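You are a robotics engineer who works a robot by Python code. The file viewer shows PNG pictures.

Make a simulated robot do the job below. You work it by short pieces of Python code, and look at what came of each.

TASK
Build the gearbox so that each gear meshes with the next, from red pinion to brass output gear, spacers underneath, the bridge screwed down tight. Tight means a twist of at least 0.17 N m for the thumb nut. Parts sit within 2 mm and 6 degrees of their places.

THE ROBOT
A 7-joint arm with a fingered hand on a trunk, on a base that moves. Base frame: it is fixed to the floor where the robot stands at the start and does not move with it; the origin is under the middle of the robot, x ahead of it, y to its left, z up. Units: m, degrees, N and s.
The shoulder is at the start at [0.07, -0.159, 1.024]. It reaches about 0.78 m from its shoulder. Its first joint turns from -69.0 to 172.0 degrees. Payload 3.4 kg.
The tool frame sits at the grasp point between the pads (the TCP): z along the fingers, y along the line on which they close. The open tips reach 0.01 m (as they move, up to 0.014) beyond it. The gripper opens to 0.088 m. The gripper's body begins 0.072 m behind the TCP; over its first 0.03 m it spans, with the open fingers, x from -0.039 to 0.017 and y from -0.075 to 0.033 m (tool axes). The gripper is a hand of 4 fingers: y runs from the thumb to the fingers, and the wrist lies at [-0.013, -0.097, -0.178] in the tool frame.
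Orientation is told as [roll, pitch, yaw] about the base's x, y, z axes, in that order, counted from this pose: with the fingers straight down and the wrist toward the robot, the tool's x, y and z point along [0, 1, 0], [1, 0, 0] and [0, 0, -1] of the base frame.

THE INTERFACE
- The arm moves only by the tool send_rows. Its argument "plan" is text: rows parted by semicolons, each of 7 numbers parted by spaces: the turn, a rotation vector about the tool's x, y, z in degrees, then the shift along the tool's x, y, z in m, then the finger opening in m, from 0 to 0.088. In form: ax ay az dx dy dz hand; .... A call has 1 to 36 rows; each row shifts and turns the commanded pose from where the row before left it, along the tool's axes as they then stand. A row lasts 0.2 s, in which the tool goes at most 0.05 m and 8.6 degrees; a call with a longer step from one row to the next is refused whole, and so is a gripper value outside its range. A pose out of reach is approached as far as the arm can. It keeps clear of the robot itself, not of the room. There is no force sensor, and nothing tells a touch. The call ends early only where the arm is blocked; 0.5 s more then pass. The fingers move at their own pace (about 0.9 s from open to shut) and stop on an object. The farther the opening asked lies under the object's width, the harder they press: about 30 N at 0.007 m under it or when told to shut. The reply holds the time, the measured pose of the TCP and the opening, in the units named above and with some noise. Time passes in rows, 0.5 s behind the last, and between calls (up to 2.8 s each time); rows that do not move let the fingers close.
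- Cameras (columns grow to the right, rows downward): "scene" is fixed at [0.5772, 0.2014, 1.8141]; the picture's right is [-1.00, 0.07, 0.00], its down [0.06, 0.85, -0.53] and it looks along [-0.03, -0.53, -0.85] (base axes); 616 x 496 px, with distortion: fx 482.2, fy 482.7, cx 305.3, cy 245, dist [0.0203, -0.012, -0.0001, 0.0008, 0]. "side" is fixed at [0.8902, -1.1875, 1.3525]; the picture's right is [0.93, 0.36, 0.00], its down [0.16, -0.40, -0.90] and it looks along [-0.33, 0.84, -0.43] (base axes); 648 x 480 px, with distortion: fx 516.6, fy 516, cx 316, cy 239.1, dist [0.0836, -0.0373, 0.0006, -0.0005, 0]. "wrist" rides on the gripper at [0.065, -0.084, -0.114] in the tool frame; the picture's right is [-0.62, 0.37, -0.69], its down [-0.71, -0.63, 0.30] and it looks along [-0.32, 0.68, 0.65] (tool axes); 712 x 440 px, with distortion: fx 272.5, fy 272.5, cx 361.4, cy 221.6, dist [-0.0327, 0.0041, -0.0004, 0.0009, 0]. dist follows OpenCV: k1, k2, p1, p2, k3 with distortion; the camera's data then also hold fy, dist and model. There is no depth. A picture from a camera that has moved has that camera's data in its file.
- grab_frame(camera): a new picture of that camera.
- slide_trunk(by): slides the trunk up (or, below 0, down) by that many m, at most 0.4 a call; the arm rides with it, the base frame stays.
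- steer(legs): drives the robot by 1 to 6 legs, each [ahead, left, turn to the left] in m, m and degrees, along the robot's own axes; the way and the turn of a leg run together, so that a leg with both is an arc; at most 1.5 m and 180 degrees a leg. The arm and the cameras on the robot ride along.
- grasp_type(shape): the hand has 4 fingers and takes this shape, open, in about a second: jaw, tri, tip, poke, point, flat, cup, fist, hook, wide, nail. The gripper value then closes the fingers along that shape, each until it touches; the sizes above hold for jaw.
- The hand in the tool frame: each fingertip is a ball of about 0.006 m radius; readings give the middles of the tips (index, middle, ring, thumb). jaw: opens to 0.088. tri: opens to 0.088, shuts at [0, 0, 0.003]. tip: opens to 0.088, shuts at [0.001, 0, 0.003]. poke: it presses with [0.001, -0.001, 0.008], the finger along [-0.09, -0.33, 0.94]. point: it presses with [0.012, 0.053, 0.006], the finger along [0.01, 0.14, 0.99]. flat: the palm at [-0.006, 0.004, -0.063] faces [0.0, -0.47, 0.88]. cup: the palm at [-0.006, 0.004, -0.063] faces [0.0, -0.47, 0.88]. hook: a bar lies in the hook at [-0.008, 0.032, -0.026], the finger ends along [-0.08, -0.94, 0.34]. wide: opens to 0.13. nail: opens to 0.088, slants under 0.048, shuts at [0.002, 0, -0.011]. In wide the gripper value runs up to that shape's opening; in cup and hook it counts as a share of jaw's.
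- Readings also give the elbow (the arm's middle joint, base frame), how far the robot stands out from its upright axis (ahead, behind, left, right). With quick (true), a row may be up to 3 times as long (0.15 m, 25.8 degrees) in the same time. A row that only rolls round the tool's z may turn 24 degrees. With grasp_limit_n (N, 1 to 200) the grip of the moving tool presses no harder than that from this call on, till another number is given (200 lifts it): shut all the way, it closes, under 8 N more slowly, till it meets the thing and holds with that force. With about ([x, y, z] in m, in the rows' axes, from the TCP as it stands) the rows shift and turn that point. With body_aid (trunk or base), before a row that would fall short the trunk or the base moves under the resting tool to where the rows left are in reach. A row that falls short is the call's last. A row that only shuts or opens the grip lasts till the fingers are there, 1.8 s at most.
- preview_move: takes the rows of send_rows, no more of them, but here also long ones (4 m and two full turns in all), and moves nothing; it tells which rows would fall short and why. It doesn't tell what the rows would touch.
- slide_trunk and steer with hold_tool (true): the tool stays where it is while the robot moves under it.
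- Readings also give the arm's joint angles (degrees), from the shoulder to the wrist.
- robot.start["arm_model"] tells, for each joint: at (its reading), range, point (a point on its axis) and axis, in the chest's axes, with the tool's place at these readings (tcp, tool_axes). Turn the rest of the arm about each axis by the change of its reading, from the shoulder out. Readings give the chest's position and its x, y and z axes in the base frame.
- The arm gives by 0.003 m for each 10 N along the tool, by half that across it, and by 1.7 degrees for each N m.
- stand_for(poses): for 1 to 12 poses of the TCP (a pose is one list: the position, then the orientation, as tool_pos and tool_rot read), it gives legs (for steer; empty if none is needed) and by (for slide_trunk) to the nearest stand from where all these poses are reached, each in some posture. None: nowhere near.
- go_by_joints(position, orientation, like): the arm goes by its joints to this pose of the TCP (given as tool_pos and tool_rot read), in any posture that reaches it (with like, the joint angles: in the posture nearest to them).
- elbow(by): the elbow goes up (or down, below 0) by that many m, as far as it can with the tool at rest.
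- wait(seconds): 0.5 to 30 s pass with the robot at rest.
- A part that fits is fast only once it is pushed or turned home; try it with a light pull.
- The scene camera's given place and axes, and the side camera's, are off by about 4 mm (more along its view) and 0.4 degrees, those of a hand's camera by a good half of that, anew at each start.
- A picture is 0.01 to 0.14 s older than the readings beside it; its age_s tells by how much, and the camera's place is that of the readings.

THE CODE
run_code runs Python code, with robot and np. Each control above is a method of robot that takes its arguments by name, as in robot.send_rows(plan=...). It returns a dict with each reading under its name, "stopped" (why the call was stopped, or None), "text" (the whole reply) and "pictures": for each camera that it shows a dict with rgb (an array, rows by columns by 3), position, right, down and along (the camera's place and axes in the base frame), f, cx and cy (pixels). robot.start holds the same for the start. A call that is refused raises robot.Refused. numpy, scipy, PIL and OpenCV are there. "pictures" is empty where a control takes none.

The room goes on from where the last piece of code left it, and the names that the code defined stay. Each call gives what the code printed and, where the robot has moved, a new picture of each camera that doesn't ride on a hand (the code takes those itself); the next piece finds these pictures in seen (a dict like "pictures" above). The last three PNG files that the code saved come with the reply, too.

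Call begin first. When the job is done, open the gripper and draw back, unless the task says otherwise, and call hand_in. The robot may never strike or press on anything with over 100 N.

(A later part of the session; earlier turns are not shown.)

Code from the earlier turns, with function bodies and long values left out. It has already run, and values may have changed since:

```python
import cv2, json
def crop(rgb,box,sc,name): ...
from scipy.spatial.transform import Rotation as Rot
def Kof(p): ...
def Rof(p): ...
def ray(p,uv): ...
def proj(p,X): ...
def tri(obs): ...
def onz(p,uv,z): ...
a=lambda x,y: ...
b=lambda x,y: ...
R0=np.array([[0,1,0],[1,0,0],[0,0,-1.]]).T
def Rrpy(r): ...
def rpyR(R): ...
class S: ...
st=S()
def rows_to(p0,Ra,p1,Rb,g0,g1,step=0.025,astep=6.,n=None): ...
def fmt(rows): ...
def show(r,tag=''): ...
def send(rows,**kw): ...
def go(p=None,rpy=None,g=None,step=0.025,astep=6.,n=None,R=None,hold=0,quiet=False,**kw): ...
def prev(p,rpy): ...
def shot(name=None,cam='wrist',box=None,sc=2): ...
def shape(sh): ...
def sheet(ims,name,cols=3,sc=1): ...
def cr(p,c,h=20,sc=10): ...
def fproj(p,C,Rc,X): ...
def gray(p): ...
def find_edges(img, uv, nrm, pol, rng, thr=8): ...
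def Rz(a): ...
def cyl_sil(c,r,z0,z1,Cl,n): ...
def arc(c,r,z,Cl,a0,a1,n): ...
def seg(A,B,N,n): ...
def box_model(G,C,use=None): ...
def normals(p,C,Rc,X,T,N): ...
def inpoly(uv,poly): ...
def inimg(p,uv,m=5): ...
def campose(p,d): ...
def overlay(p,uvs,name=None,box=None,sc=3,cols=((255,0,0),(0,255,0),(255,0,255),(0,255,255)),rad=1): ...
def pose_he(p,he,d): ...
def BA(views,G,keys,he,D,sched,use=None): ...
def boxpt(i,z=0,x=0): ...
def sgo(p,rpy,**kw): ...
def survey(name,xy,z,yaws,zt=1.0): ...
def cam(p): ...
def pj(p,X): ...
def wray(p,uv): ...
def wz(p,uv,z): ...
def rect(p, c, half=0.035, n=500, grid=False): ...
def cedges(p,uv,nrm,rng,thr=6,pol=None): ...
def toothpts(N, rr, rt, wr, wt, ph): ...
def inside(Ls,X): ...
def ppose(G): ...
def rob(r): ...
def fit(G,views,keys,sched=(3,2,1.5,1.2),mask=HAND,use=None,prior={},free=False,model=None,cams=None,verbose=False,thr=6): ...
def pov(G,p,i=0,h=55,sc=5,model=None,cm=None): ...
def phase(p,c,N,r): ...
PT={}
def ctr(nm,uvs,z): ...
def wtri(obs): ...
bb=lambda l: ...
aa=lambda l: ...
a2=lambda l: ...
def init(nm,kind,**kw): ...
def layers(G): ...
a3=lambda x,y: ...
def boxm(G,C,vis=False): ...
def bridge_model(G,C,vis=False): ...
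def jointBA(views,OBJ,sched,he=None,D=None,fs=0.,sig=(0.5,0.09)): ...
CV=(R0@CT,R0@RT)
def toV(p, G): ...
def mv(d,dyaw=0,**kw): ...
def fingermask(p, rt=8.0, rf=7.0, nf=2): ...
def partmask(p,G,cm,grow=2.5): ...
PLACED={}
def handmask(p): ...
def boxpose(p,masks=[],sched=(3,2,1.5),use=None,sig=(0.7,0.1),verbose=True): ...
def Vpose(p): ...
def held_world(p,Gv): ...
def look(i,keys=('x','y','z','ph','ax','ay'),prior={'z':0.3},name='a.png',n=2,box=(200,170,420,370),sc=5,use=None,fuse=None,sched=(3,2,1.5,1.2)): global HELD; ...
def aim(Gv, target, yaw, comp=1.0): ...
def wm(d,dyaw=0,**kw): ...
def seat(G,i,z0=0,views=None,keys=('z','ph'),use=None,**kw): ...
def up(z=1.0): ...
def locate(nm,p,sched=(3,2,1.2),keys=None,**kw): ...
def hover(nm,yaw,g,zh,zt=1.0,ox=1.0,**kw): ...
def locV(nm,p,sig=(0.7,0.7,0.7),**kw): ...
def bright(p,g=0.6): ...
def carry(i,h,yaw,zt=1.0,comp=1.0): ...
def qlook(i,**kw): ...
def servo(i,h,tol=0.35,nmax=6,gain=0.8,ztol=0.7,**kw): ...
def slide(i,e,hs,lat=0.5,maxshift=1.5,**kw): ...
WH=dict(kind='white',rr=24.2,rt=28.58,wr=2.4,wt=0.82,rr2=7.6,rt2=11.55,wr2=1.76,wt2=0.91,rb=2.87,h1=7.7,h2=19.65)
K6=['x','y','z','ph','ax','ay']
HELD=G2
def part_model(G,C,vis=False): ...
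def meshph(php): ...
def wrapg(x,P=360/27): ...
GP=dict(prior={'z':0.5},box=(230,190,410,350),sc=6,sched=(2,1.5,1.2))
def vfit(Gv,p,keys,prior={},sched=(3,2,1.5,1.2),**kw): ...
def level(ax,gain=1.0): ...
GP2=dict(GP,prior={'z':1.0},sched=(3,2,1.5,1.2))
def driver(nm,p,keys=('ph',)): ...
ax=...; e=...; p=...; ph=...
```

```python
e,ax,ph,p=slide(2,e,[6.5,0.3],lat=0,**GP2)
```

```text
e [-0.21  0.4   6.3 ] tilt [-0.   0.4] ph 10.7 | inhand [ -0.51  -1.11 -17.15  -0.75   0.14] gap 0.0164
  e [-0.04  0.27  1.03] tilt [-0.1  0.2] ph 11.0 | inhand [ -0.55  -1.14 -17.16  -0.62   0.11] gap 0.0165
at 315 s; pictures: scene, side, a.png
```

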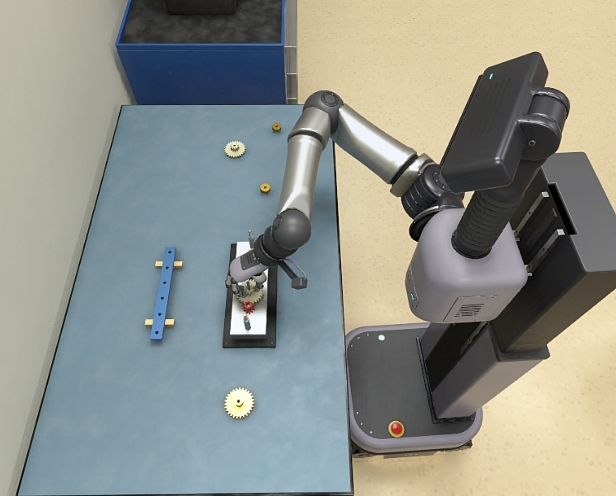

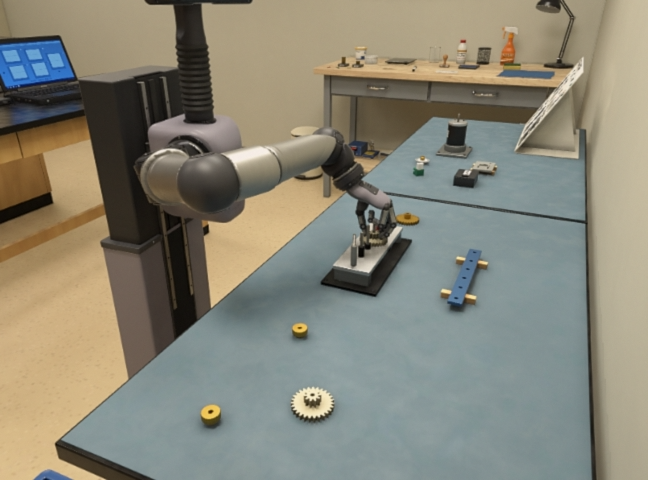

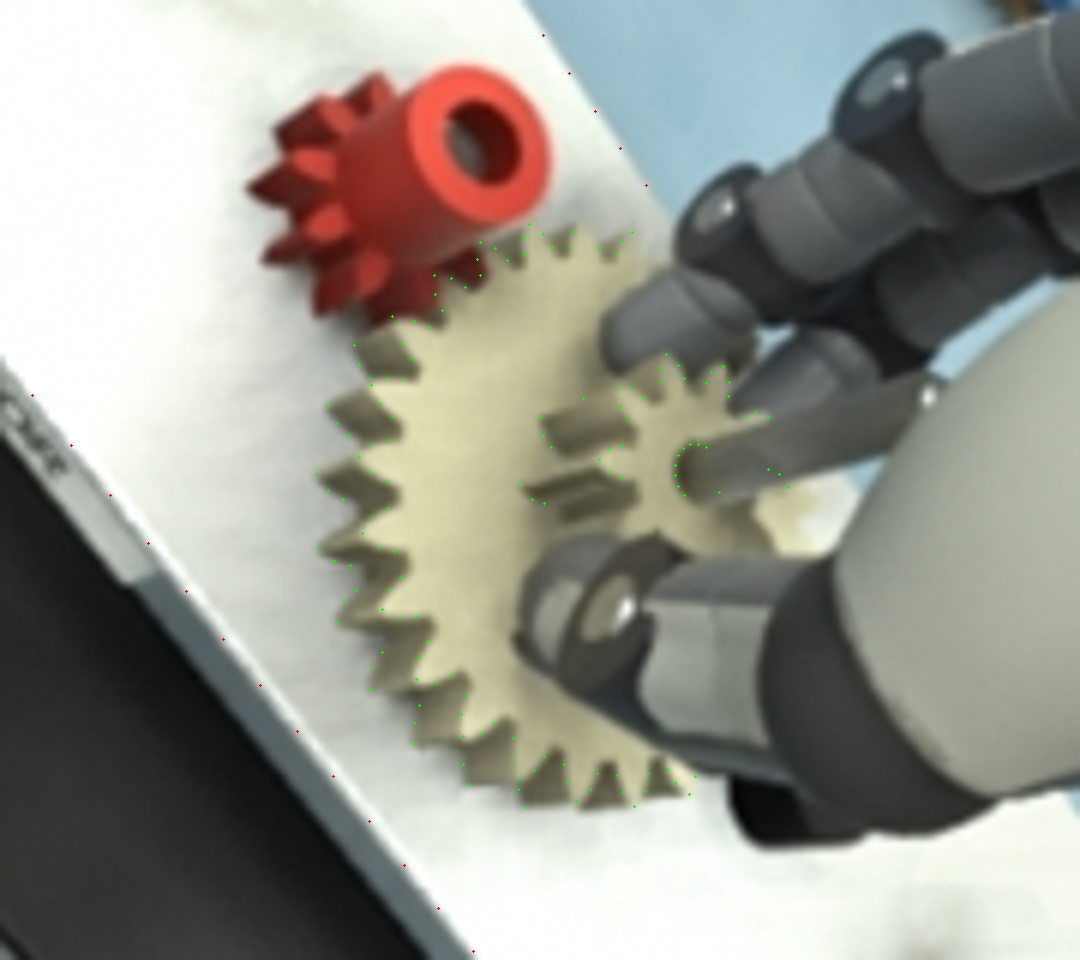

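```python
def clean(G): return {k:v for k,v in G.items() if k[0]!='_'}
wm([0,0,-0.8],quiet=True);go(g=0.024,hold=1,quiet=True);go(g=0.034,hold=1,quiet=True)
wm([0,0,52],step=0.008);pa=shot();H=HELD;HELD=None
G=seat(dict(clean(H),ph=ph),2,1,[pa],keys=('z','ph','dph'));PLACED['W1']=clean(G)
a1=pov(G,pa,0,70,5)
up();sgo([0.66,-0.55,1.0],[0,0,-30],quiet=True)
PT['gW1'].update(WH);G=PT['gW1'];print(G['ph']+G['dph'])
yaw=-50+wrapg(G['ph']+G['dph']-18+50,36);print(yaw)
p,G,Gv=hover('gW1',yaw,0.04,0.90,ox=0.3,sched=(2,1.5,1.2),keys=['x','y','ph','dph']);PT['gW1']=clean(G)
sheet([a1,pov(G,p,0,70,5)],'a.png',2)
```

```text
t 320.2 pos [0.6577, -0.2562, 0.9596] rot [0.4, 0.0, 7.4] gap 0.0328 err mm [ 1.8 -2.  -0.5] q [113.2, 44.3, 87.4, 121.9, 76.3, 80.3, -107.4] 
boxpose d [-0.15  0.26 -0.13  0.06 -0.06 -0.05] n 170 med 0.33
{'z': 890.93, 'ph': 10.49, 'dph': 13.14} sd [0.07 0.09 0.43] n 197 med 0.26
-11.770607694055066
-65.77060769405506
 t 327.5 pos [0.6966, -0.6961, 0.896] rot [0.1, 0.0, -65.6] gap 0.038 err mm [ 2.2 -2.1 -4. ] q [109.2, 77.8, 76.1, 92.0, 57.8, 87.5, -101.2] 
{'x': 695.37, 'y': -694.19, 'ph': 3.18, 'dph': -14.59} sd [0.04 0.04 0.09 0.41] n 196 med 0.19
in V {'x': -1.55, 'y': -1.07, 'z': -45.37}
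at 328 s; pictures: scene, side, a.png
```

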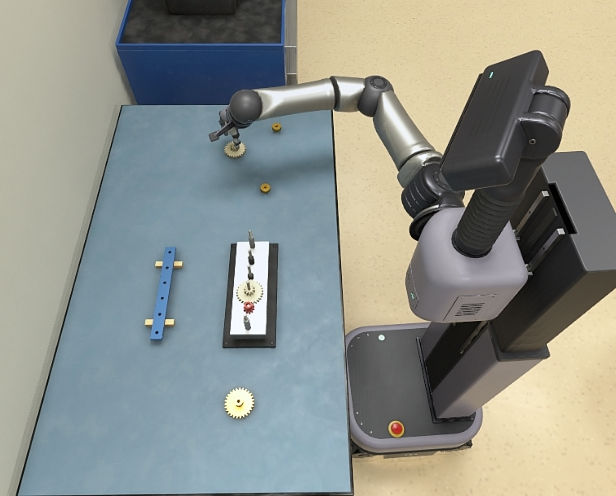

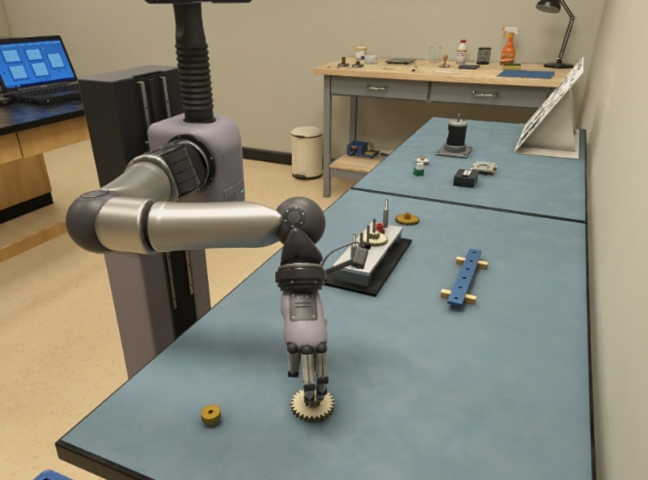

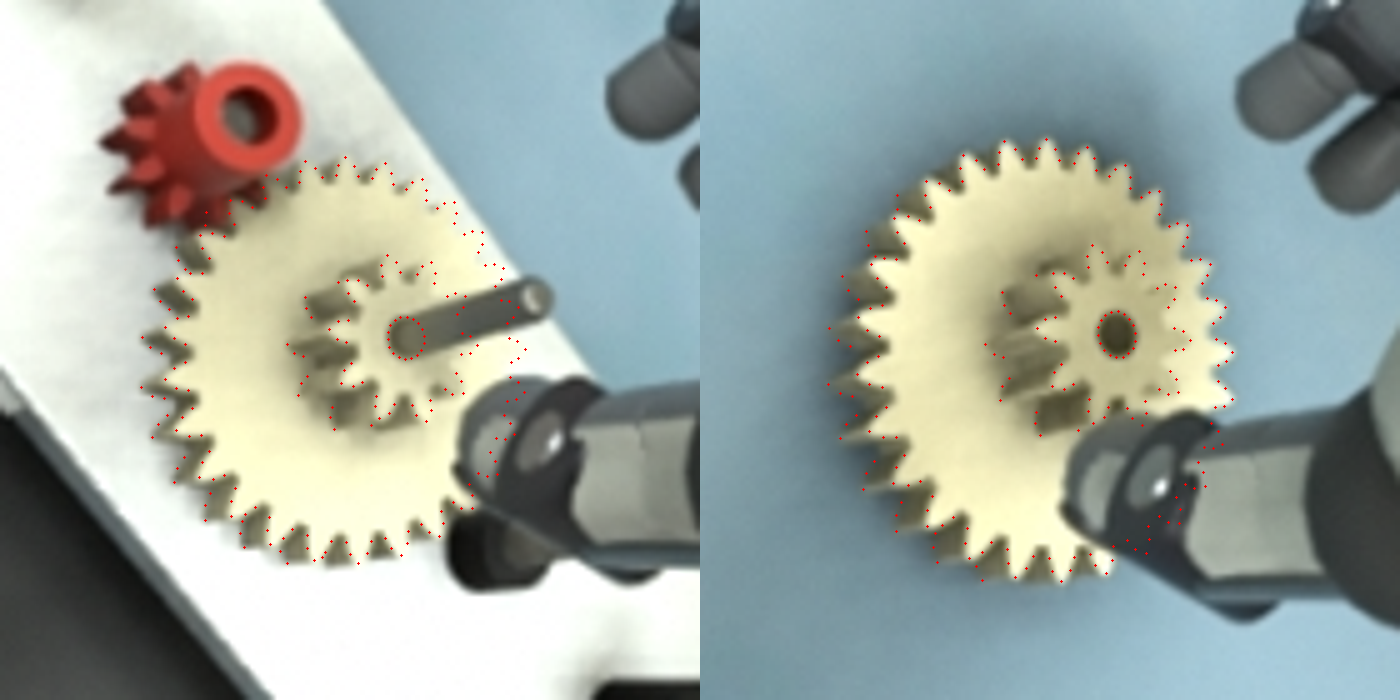

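```python
def pickgear(nm,zt=18,gpre=0.027,F=3.5,ox=0.2):
    p=shot();Gv=locV(nm,p,sig=(1,1,1))
    mv([Gv['x']-ox,Gv['y'],Gv['z']+zt+8],step=0.006);p=shot();Gv=locV(nm,p,sig=(1,1,1))
    mv([Gv['x']-ox,Gv['y'],Gv['z']+zt],step=0.003);p=shot();Gv=locV(nm,p,sig=(1,1,1))
    if abs(Gv['z']+zt)>0.8 or np.hypot(Gv['x']-ox,Gv['y'])>1.0:
        mv([Gv['x']-ox,Gv['y'],Gv['z']+zt],step=0.003);p=shot();Gv=locV(nm,p,sig=(1,1,1))
    go(g=gpre,hold=1,quiet=True)
    r=go(g=0.0,grasp_limit_n=F,hold=6);print(r['fingertips']);p1=shot()
    G1=vfit(Gv,p1,K6,prior={'z':0.5})
    r=mv([0,0,10],step=0.002);print(r['fingertips']);p2=shot()
    G2=vfit(G1,p2,K6,prior={'z':1})
    sheet([pov(G1,p1,0,60,6,cm=CV),pov(G2,p2,0,60,6,cm=CV)],'a.png',2);return G2
HELD=pickgear('gW1')
```

```text
{'x': -1.29, 'y': -1.25, 'z': -45.86, 'ph': 68.9} sd [0.15 0.12 0.28 0.09] n 199 med 0.17
 t 328.8 pos [0.6937, -0.6945, 0.8783] rot [0.1, 0.0, -65.7] gap 0.038 err mm [ 1.1 -1.4 -1.8] q [107.8, 78.7, 74.6, 93.5, 57.0, 85.5, -99.0] 
{'x': 1.72, 'y': 0.73, 'z': -27.0, 'ph': 68.94} sd [0.18 0.12 0.28 0.11] n 185 med 0.20
 t 330.1 pos [0.6954, -0.6936, 0.8695] rot [0.1, 0.0, -65.6] gap 0.038 err mm [ 1.5  0.6 -1.6] q [107.0, 78.4, 74.0, 93.1, 56.8, 84.2, -98.3] 
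{'x': 0.44, 'y': -1.04, 'z': -18.64, 'ph': 68.89} sd [0.19 0.13 0.28 0.12] n 162 med 0.19
 t 330.8 pos [0.6948, -0.6934, 0.8691] rot [0.1, 0.0, -65.6] gap 0.038 err mm [ 1.7  1.5 -1.4] q [106.9, 78.5, 73.9, 93.1, 56.7, 84.1, -98.3] 
{'x': -0.08, 'y': -0.06, 'z': -17.53, 'ph': 68.9} sd [0.19 0.13 0.27 0.12] n 164 med 0.20
 t 333.8 pos [0.6948, -0.6935, 0.8691] rot [0.1, 0.0, -65.6] gap 0.016 err mm [ 1.7  1.4 -1.4] q [106.9, 78.5, 73.9, 93.1, 56.7, 84.1, -98.3] 
[[0.0072, 0.0153, 0.0034], [-0.0071, 0.0132, 0.0033], [-0.0213, -0.0054, -0.051], [-0.0002, -0.0161, 0.0033]]
{'x': -0.3, 'y': -0.08, 'z': -17.71, 'ph': 69.13, 'ax': -0.11, 'ay': -0.02} sd [0.21 0.14 0.24 0.21 0.33 0.33] n 152 med 0.19
 t 335.3 pos [0.695, -0.6958, 0.8791] rot [0.1, 0.0, -65.6] gap 0.016 err mm [ 1.9 -0.9 -1.4] q [108.0, 78.4, 74.4, 92.8, 57.1, 85.2, -99.4] 
[[0.0072, 0.0153, 0.0034], [-0.0071, 0.0132, 0.0033], [-0.0213, -0.0054, -0.051], [-0.0002, -0.0161, 0.0033]]
{'x': -0.57, 'y': 0.02, 'z': -17.65, 'ph': 69.25, 'ax': 0.06, 'ay': 0.53} sd [0.21 0.15 0.26 0.23 0.37 0.35] n 164 med 0.23
at 335 s; pictures: scene, side, a.png
```

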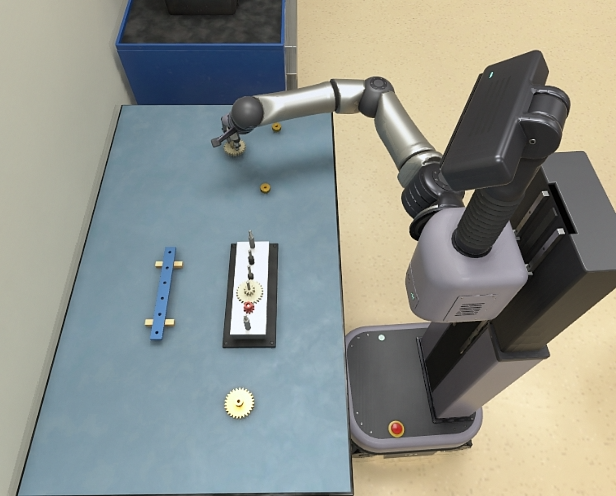

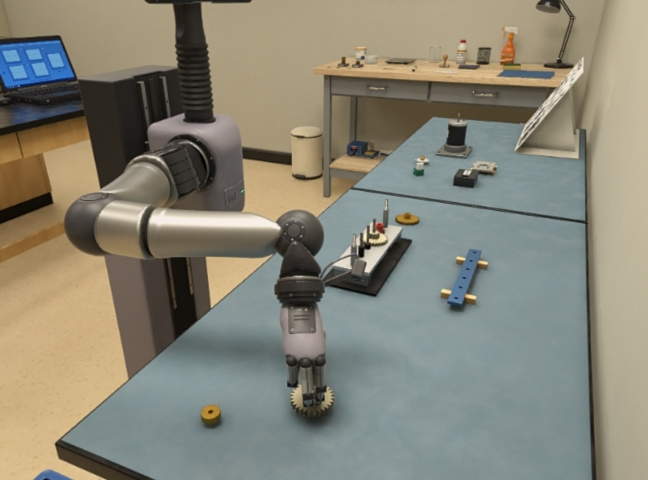

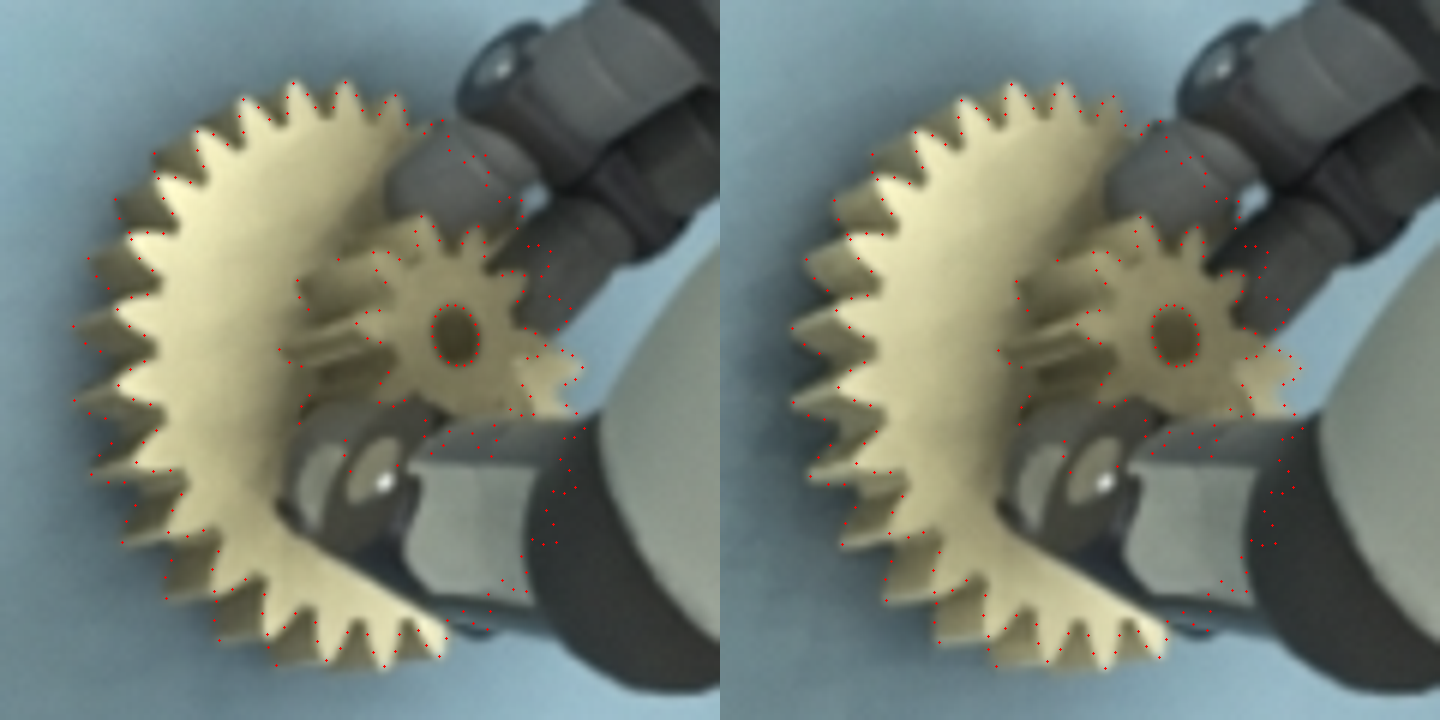

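```python
sgo([st.p[0],st.p[1],1.01],rpyR(st.R),quiet=True,step=0.012)
sgo([0.66,-0.50,1.01],[0,0,-25],quiet=True,step=0.02)
want=meshph(PLACED['W1']['ph']+PLACED['W1']['dph']);yaw=8+wrapg(want-HELD['ph']-8);print(want,yaw)
carry(3,60,yaw,zt=1.01,comp=0.6)
e,ax,ph,p=qlook(3,**GP)
e,ax,ph,p=servo(3,53,**GP)
```

```text
9.76254573209918 7.178875907569643
 t 345.3 pos [0.6566, -0.2934, 0.968] rot [0.1, -0.8, 7.3] gap 0.0159 err mm [ 1.1 -0.1  0.3] q [115.3, 51.7, 86.9, 124.2, 77.9, 79.7, -112.6] 
  e [ 0.93 -0.39 59.06] tilt [-0.   0.4] ph 76.9 | inhand [ -0.45  -0.17 -17.77  -0.51   0.76] gap 0.0159
  e [ 0.98 -0.4  59.  ] tilt [-0.   0.4] ph 76.9 | inhand [ -0.43  -0.18 -17.8   -0.52   0.73] gap 0.0159
  e [ 1.54 -1.   54.55] tilt [0.9 2.5] ph 75.6 | inhand [  0.13  -0.64 -18.04  -2.53   1.88] gap 0.0136
  e [ 0.16  0.03 52.79] tilt [0.9 2.5] ph 75.7 | inhand [  0.2   -0.67 -18.16  -2.46   1.92] gap 0.0136
at 347 s; pictures: scene, side, a.png
```

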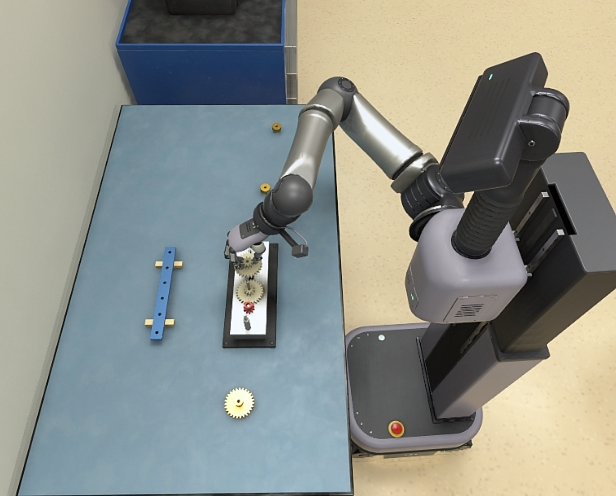

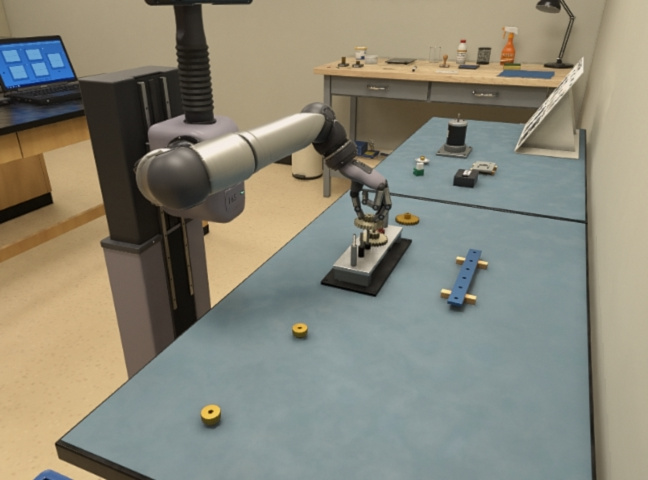

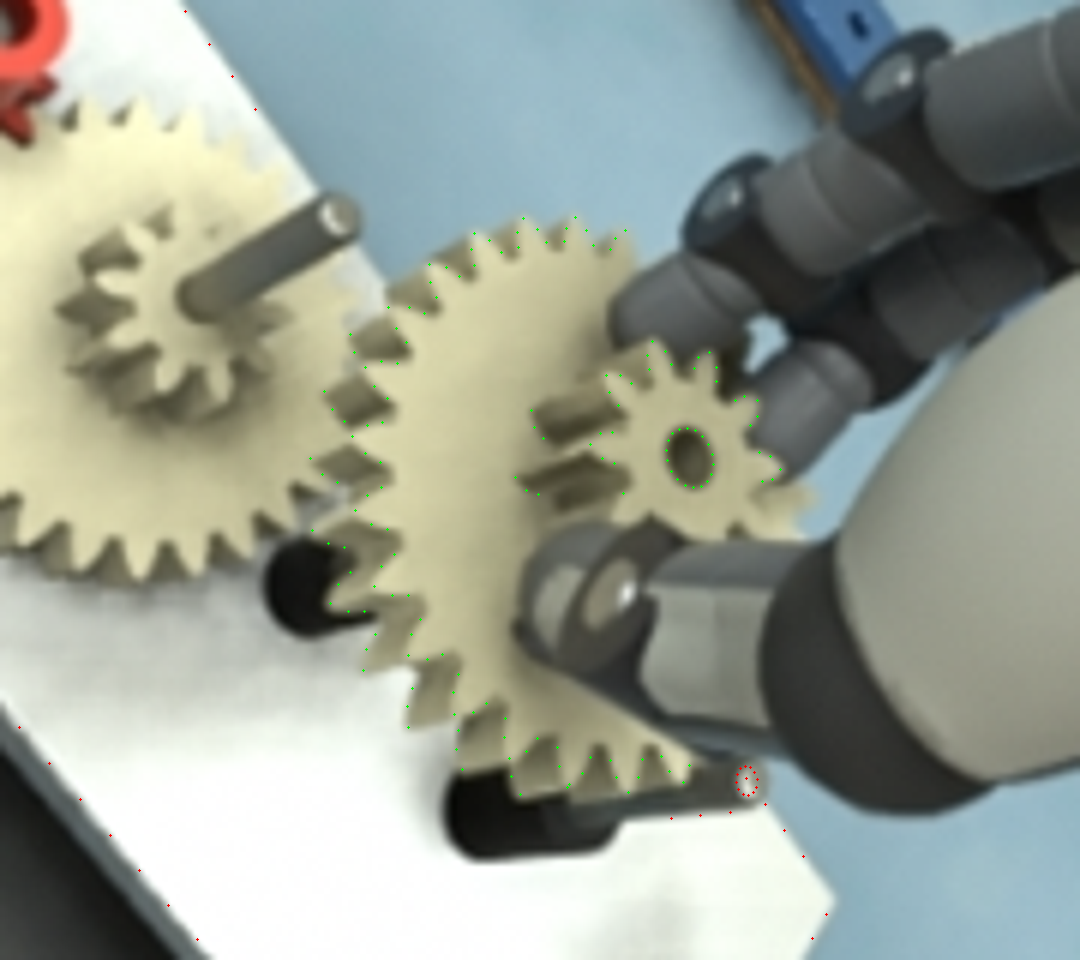

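```python
level(ax,0.8);e,ax,ph,p=servo(3,52.5,**GP);z0=HELD['z']
wm([-0.2,0.1,-5],step=0.001,quiet=True);e,ax,ph,p=qlook(3,**GP2)
if HELD['z']-z0<1.2: e,ax,ph,p=slide(3,e,[42,33,23],lat=0,**GP2)
def matchphase(i,nm,e,ph,p):
    for k in range(3):
        G=driver(nm,p);want=meshph(G['ph']+G['dph']);d=wrapg(want-ph);print('want',want,'d',d)
        if abs(d)<0.6: break
        wm([0,0,0],dyaw=d,quiet=True);e,ax,ph,p=qlook(i,**GP2)
    return e,ph,p
if abs(e[2]-23)<2: e,ph,p=matchphase(3,'W1',e,ph,p)
```

```text
e [ 0.23 -0.62 53.1 ] tilt [0.3 0.8] ph 75.6 | inhand [  0.21  -0.7  -18.18  -2.51   1.9 ] gap 0.0136
  e [ 0.71  0.37 52.69] tilt [-1.3 -1.1] ph 76.9 | inhand [  0.27  -0.01 -17.93  -0.87   0.05] gap 0.0148
  e [-0.09  0.32 52.36] tilt [-1.3 -1.2] ph 77.0 | inhand [  0.25   0.02 -17.91  -0.8    0.06] gap 0.0148
  e [-0.29  0.13 48.06] tilt [0.5 1. ] ph 78.5 | inhand [ -0.06  -1.02 -17.62  -2.75   2.09] gap 0.0169
  e [-0.3   0.09 41.93] tilt [-0.3  1.1] ph 76.7 | inhand [  0.04  -0.71 -17.33  -2.98   1.33] gap 0.0173
  e [-0.33  0.29 33.85] tilt [0.2 0.5] ph 78.2 | inhand [  0.04  -1.12 -17.43  -2.25   1.78] gap 0.0172
  e [-0.51  0.39 22.59] tilt [-0.2  0.6] ph 75.8 | inhand [ -0.73  -0.66 -16.98  -2.42   1.4 ] gap 0.0176
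{'ph': 10.34} sd [0.09] n 159 med 0.27
want 9.818899094485996 d 0.7052515859507578
  e [-0.4   0.38 22.1 ] tilt [-0.1  0.3] ph 77.4 | inhand [ -0.64  -0.82 -17.06  -2.24   1.41] gap 0.0176
{'ph': 10.49} sd [0.09] n 155 med 0.32
want 9.765238785379506 d -0.9311116097093093
  e [-0.52  0.47 22.11] tilt [0.1 0.5] ph 76.2 | inhand [ -1.    -0.81 -16.99  -2.43   1.49] gap 0.0172
{'ph': 10.3} sd [0.09] n 147 med 0.31
want 9.834858553464368 d 0.34194028778940844
at 358 s; pictures: scene, side, a.png
```

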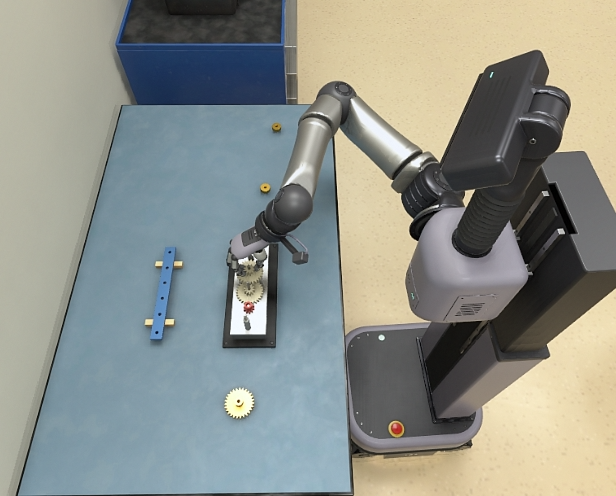

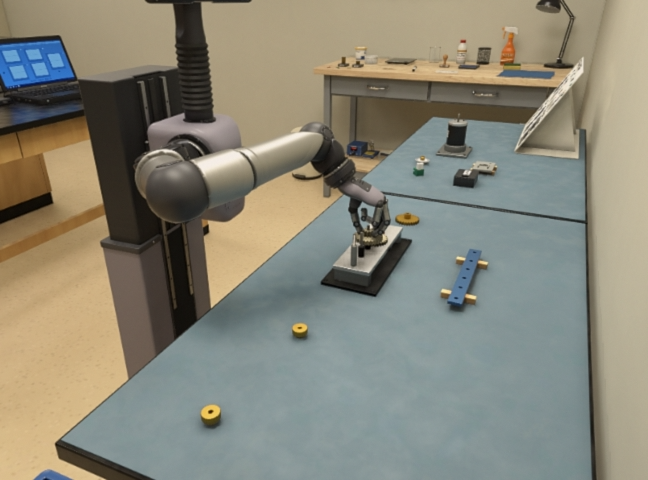

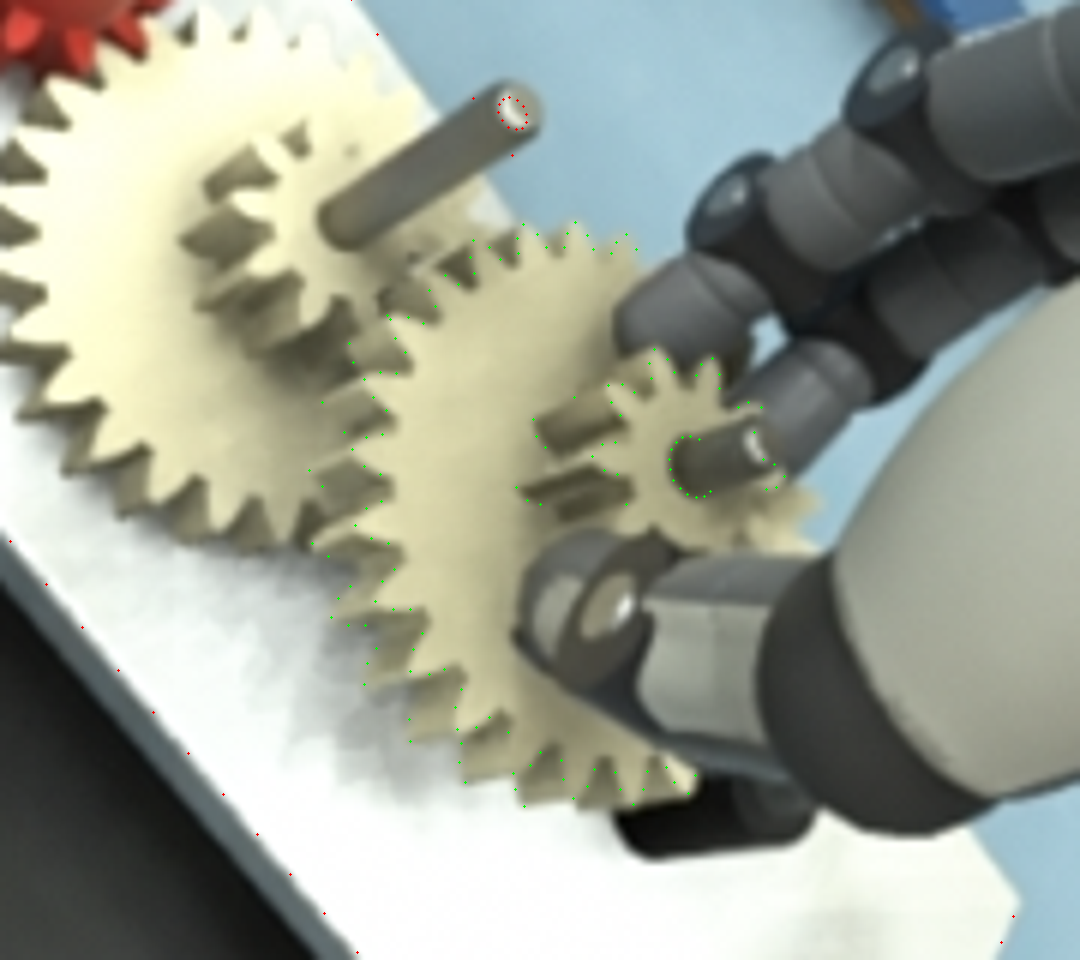

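```python
e,ax,ph,p=slide(3,e,[17.5,10.5],lat=0,**GP2)
```

```text
e [-0.33  0.26 17.82] tilt [-1.   0.7] ph 78.9 | inhand [ -0.13  -1.49 -17.5   -2.78   0.6 ] gap 0.014
  e [-0.13  0.16 11.76] tilt [-0.9  0.7] ph 77.9 | inhand [  0.15  -1.4  -17.55  -2.84   0.66] gap 0.0146
at 361 s; pictures: scene, side, a.png
```

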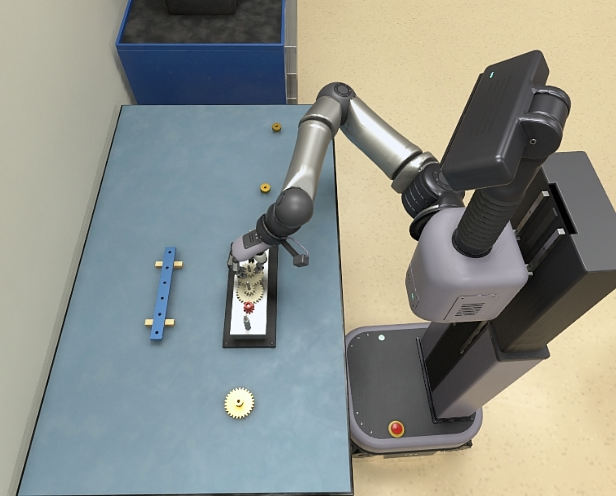

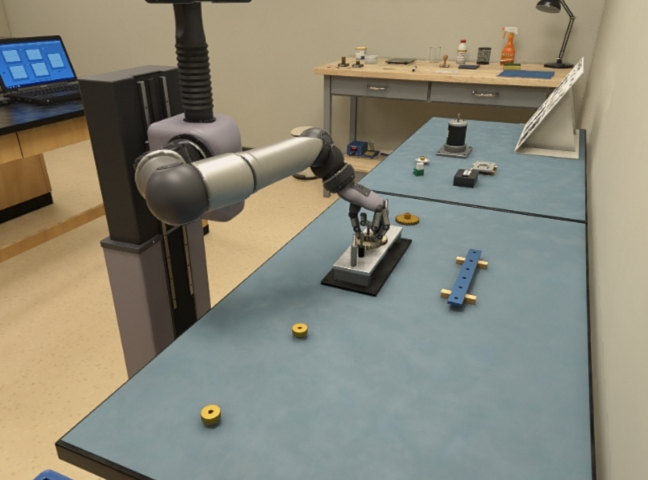

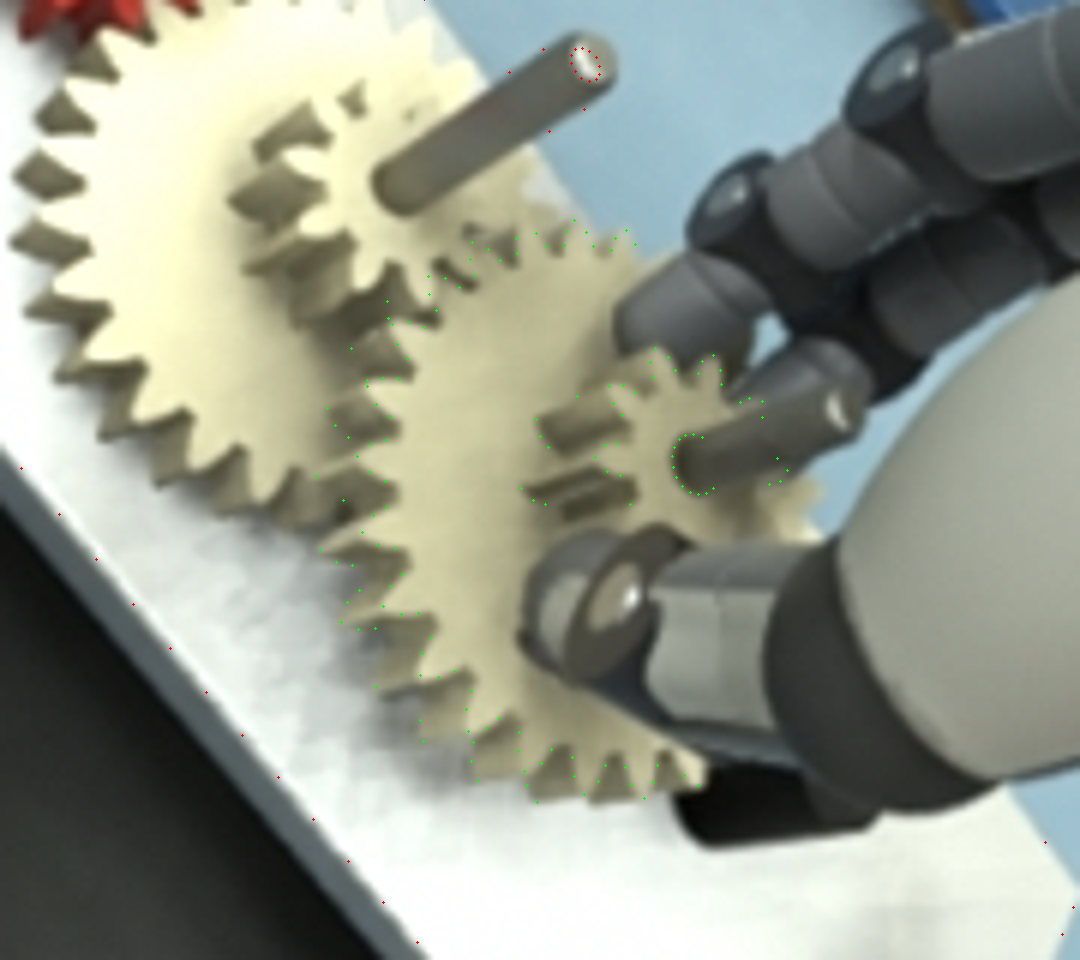

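```python
wm([0,0,-1.2],quiet=True);go(g=0.024,hold=1,quiet=True);go(g=0.034,hold=1,quiet=True)
wm([0,0,45],step=0.008);pa=shot();H=HELD;HELD=None
G=seat(dict(clean(H),ph=ph),3,11,[pa],keys=('z','ph','dph'));PLACED['W2']=clean(G)
a1=pov(G,pa,0,80,4)
p,G,Gv=hover('brass',0,0.034,0.90,ox=0.3,sched=(2,1.5,1.2));PT['brass']=clean(G)
sheet([a1,pov(G,p,0,80,4)],'a.png',2)
```

```text
t 366.5 pos [0.6557, -0.2907, 0.9599] rot [1.9, -1.4, 7.0] gap 0.0341 err mm [ 3.3  1.8 -2.1] q [113.4, 53.2, 87.0, 125.9, 75.8, 77.7, -110.9] 
boxpose d [-0.16 -0.31  0.05  0.02 -0.01 -0.07] n 137 med 0.21
{'z': 901.0, 'ph': 78.36, 'dph': -14.9} sd [0.07 0.09 0.43] n 202 med 0.26
 t 372.2 pos [0.6869, -0.0385, 0.9007] rot [0.0, -0.1, 0.5] gap 0.0341 err mm [3.8 2.1 0.7] q [108.9, -3.6, 80.3, 84.6, 72.4, 80.0, -89.1] 
{'x': 683.29, 'y': -40.05, 'ph': 1.36} sd [0.04 0.04 0.09] n 198 med 0.20
in V {'x': -2.21, 'y': -0.96, 'z': -49.32}
at 372 s; pictures: scene, side, a.png
```

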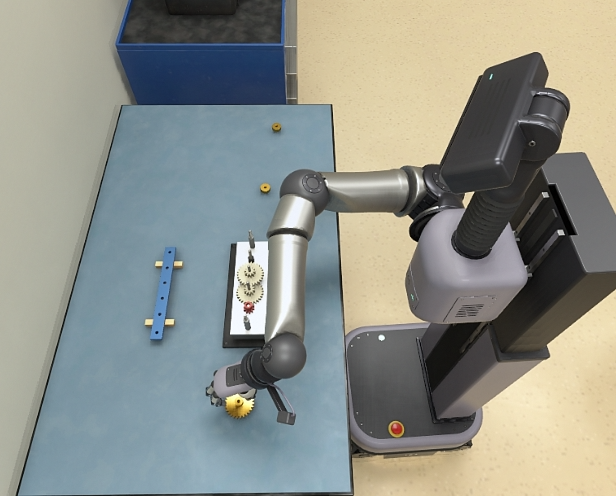

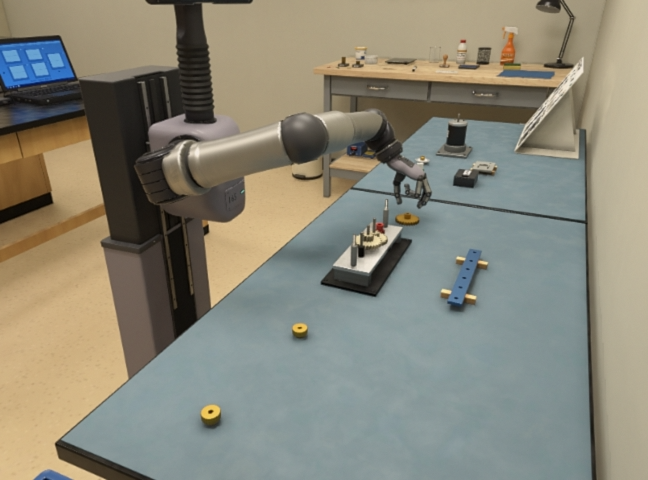

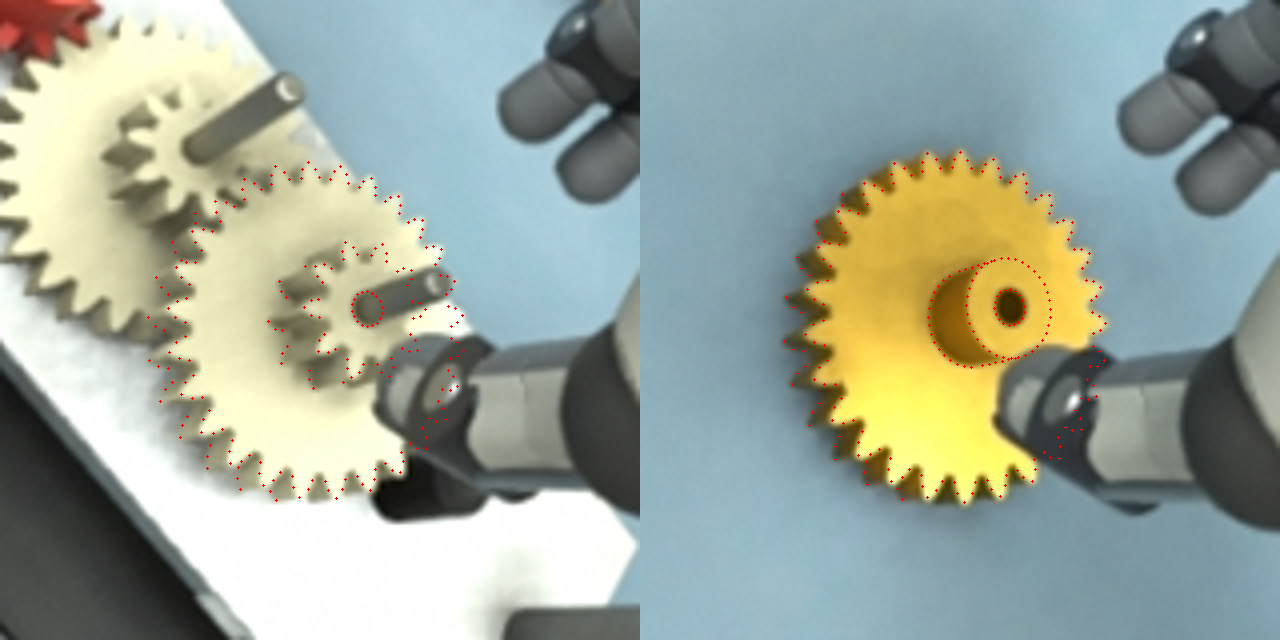

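```python
st.p=st.p+[0.002,0.001,0]
HELD=pickgear('brass',zt=17.2,gpre=0.02,F=7,ox=0.0)
r=robot.wait(seconds=2);st.last=r;p=shot();HELD=vfit(HELD,p,K6,prior={'z':1});print(r['fingertips'],r['finger_gap'])
```

```text
{'x': -2.43, 'y': -0.78, 'z': -48.8, 'ph': 0.96} sd [0.14 0.11 0.29 0.09] n 200 med 0.21
 t 373.5 pos [0.682, -0.0386, 0.8752] rot [0.0, -0.1, 0.5] gap 0.0341 err mm [-0.6  1.8 -1.2] q [107.1, -3.8, 78.0, 86.1, 70.4, 78.4, -86.4] 
{'x': 0.17, 'y': -0.31, 'z': -24.32, 'ph': 1.0} sd [0.15 0.11 0.25 0.1 ] n 184 med 0.22
 t 374.6 pos [0.6841, -0.0413, 0.8683] rot [0.0, -0.1, 0.5] gap 0.0341 err mm [ 1.3 -0.6 -1. ] q [106.6, -3.7, 77.4, 86.3, 69.8, 77.8, -86.0] 
{'x': -1.2, 'y': 1.13, 'z': -17.64, 'ph': 1.05} sd [0.16 0.11 0.25 0.11] n 175 med 0.26
 t 375.5 pos [0.6829, -0.0398, 0.8674] rot [0.0, -0.1, 0.5] gap 0.0342 err mm [ 1.3 -0.3 -1.4] q [106.6, -3.8, 77.3, 86.4, 69.7, 77.9, -85.7] 
{'x': 0.4, 'y': 0.33, 'z': -16.99, 'ph': 1.05} sd [0.17 0.12 0.26 0.12] n 166 med 0.28
 t 379.4 pos [0.6827, -0.0399, 0.8675] rot [0.0, -0.1, 0.5] gap 0.0082 err mm [ 1.1 -0.4 -1.3] q [106.6, -3.8, 77.3, 86.4, 69.7, 77.9, -85.7] 
[[0.008, 0.0115, 0.0042], [-0.0074, 0.0099, 0.0027], [-0.0218, -0.0052, -0.0529], [0.0004, -0.0119, 0.0026]]
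{'x': 0.4, 'y': 0.47, 'z': -16.92, 'ph': 0.74, 'ax': -0.28, 'ay': 0.45} sd [0.18 0.13 0.22 0.2  0.33 0.34] n 150 med 0.17
 t 381.3 pos [0.6814, -0.0396, 0.8759] rot [0.0, -0.1, 0.5] gap 0.0087 err mm [-0.2 -0.1 -2.9] q [107.5, -3.7, 78.2, 86.4, 70.7, 78.6, -86.4] 
[[0.0082, 0.0101, 0.0037], [-0.0074, 0.0094, 0.0032], [-0.0216, -0.0033, -0.0546], [0.0015, -0.0111, 0.002]]
{'x': 0.59, 'y': -0.37, 'z': -17.33, 'ph': 1.52, 'ax': -2.66, 'ay': 3.25} sd [0.21 0.15 0.27 0.21 0.33 0.34] n 146 med 0.22
{'x': 0.38, 'y': -0.39, 'z': -17.6, 'ph': 4.01, 'ax': -0.92, 'ay': 2.51} sd [0.2  0.15 0.26 0.21 0.33 0.32] n 151 med 0.22
[[0.0073, 0.0103, 0.0032], [-0.0074, 0.0106, 0.0032], [-0.0216, -0.0033, -0.0546], [-0.0002, -0.0113, 0.003]] 0.0074
at 383 s; pictures: scene, side, a.png
```

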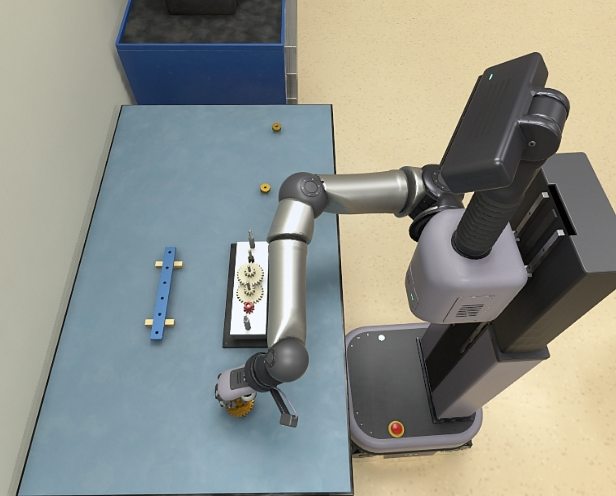

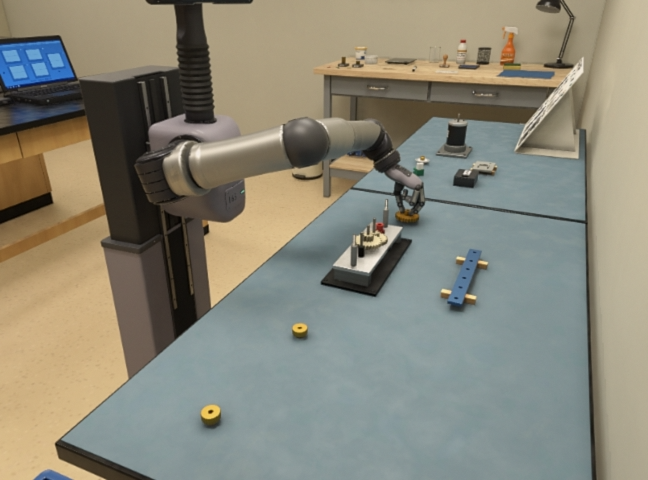

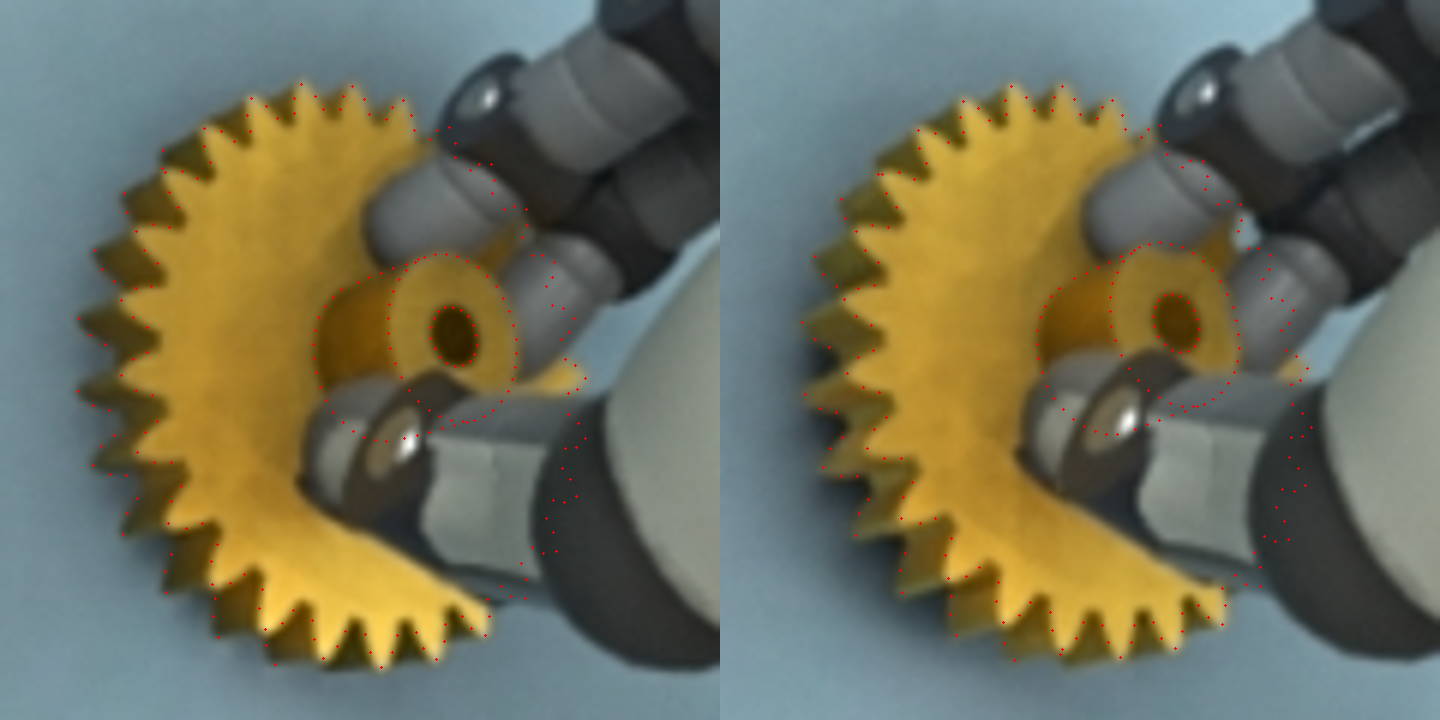

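```python
for k in range(4):
    r=robot.wait(seconds=2);st.last=r;p=shot();HELD=vfit(HELD,p,K6,prior={'z':1});print(r['fingertips'],r['finger_gap'])
```

```text
{'x': 0.32, 'y': -0.38, 'z': -17.66, 'ph': 5.52, 'ax': -0.75, 'ay': 2.45} sd [0.2  0.15 0.26 0.21 0.32 0.33] n 149 med 0.17
[[0.0073, 0.0103, 0.0032], [-0.0074, 0.0106, 0.0032], [-0.0216, -0.0033, -0.0546], [-0.0002, -0.0113, 0.003]] 0.0074
{'x': 0.33, 'y': -0.24, 'z': -17.64, 'ph': 3.79, 'ax': -0.73, 'ay': 2.78} sd [0.2  0.15 0.27 0.21 0.32 0.32] n 148 med 0.22
[[0.0073, 0.0103, 0.0032], [-0.0074, 0.0106, 0.0032], [-0.0216, -0.0033, -0.0546], [-0.0001, -0.0104, 0.0013]] 0.0078
{'x': 0.32, 'y': -0.23, 'z': -17.63, 'ph': 3.8, 'ax': -0.74, 'ay': 2.79} sd [0.21 0.16 0.27 0.21 0.32 0.33] n 149 med 0.21
[[0.0073, 0.0103, 0.0032], [-0.0074, 0.0106, 0.0032], [-0.0216, -0.0033, -0.0546], [-0.0001, -0.0104, 0.0013]] 0.0078
{'x': 0.33, 'y': -0.25, 'z': -17.63, 'ph': 3.77, 'ax': -0.8, 'ay': 2.75} sd [0.21 0.16 0.27 0.22 0.32 0.33] n 148 med 0.21
[[0.0073, 0.0103, 0.0032], [-0.0074, 0.0106, 0.0032], [-0.0216, -0.0033, -0.0546], [-0.0001, -0.0104, 0.0013]] 0.0078
at 391 s; pictures: scene, side
```

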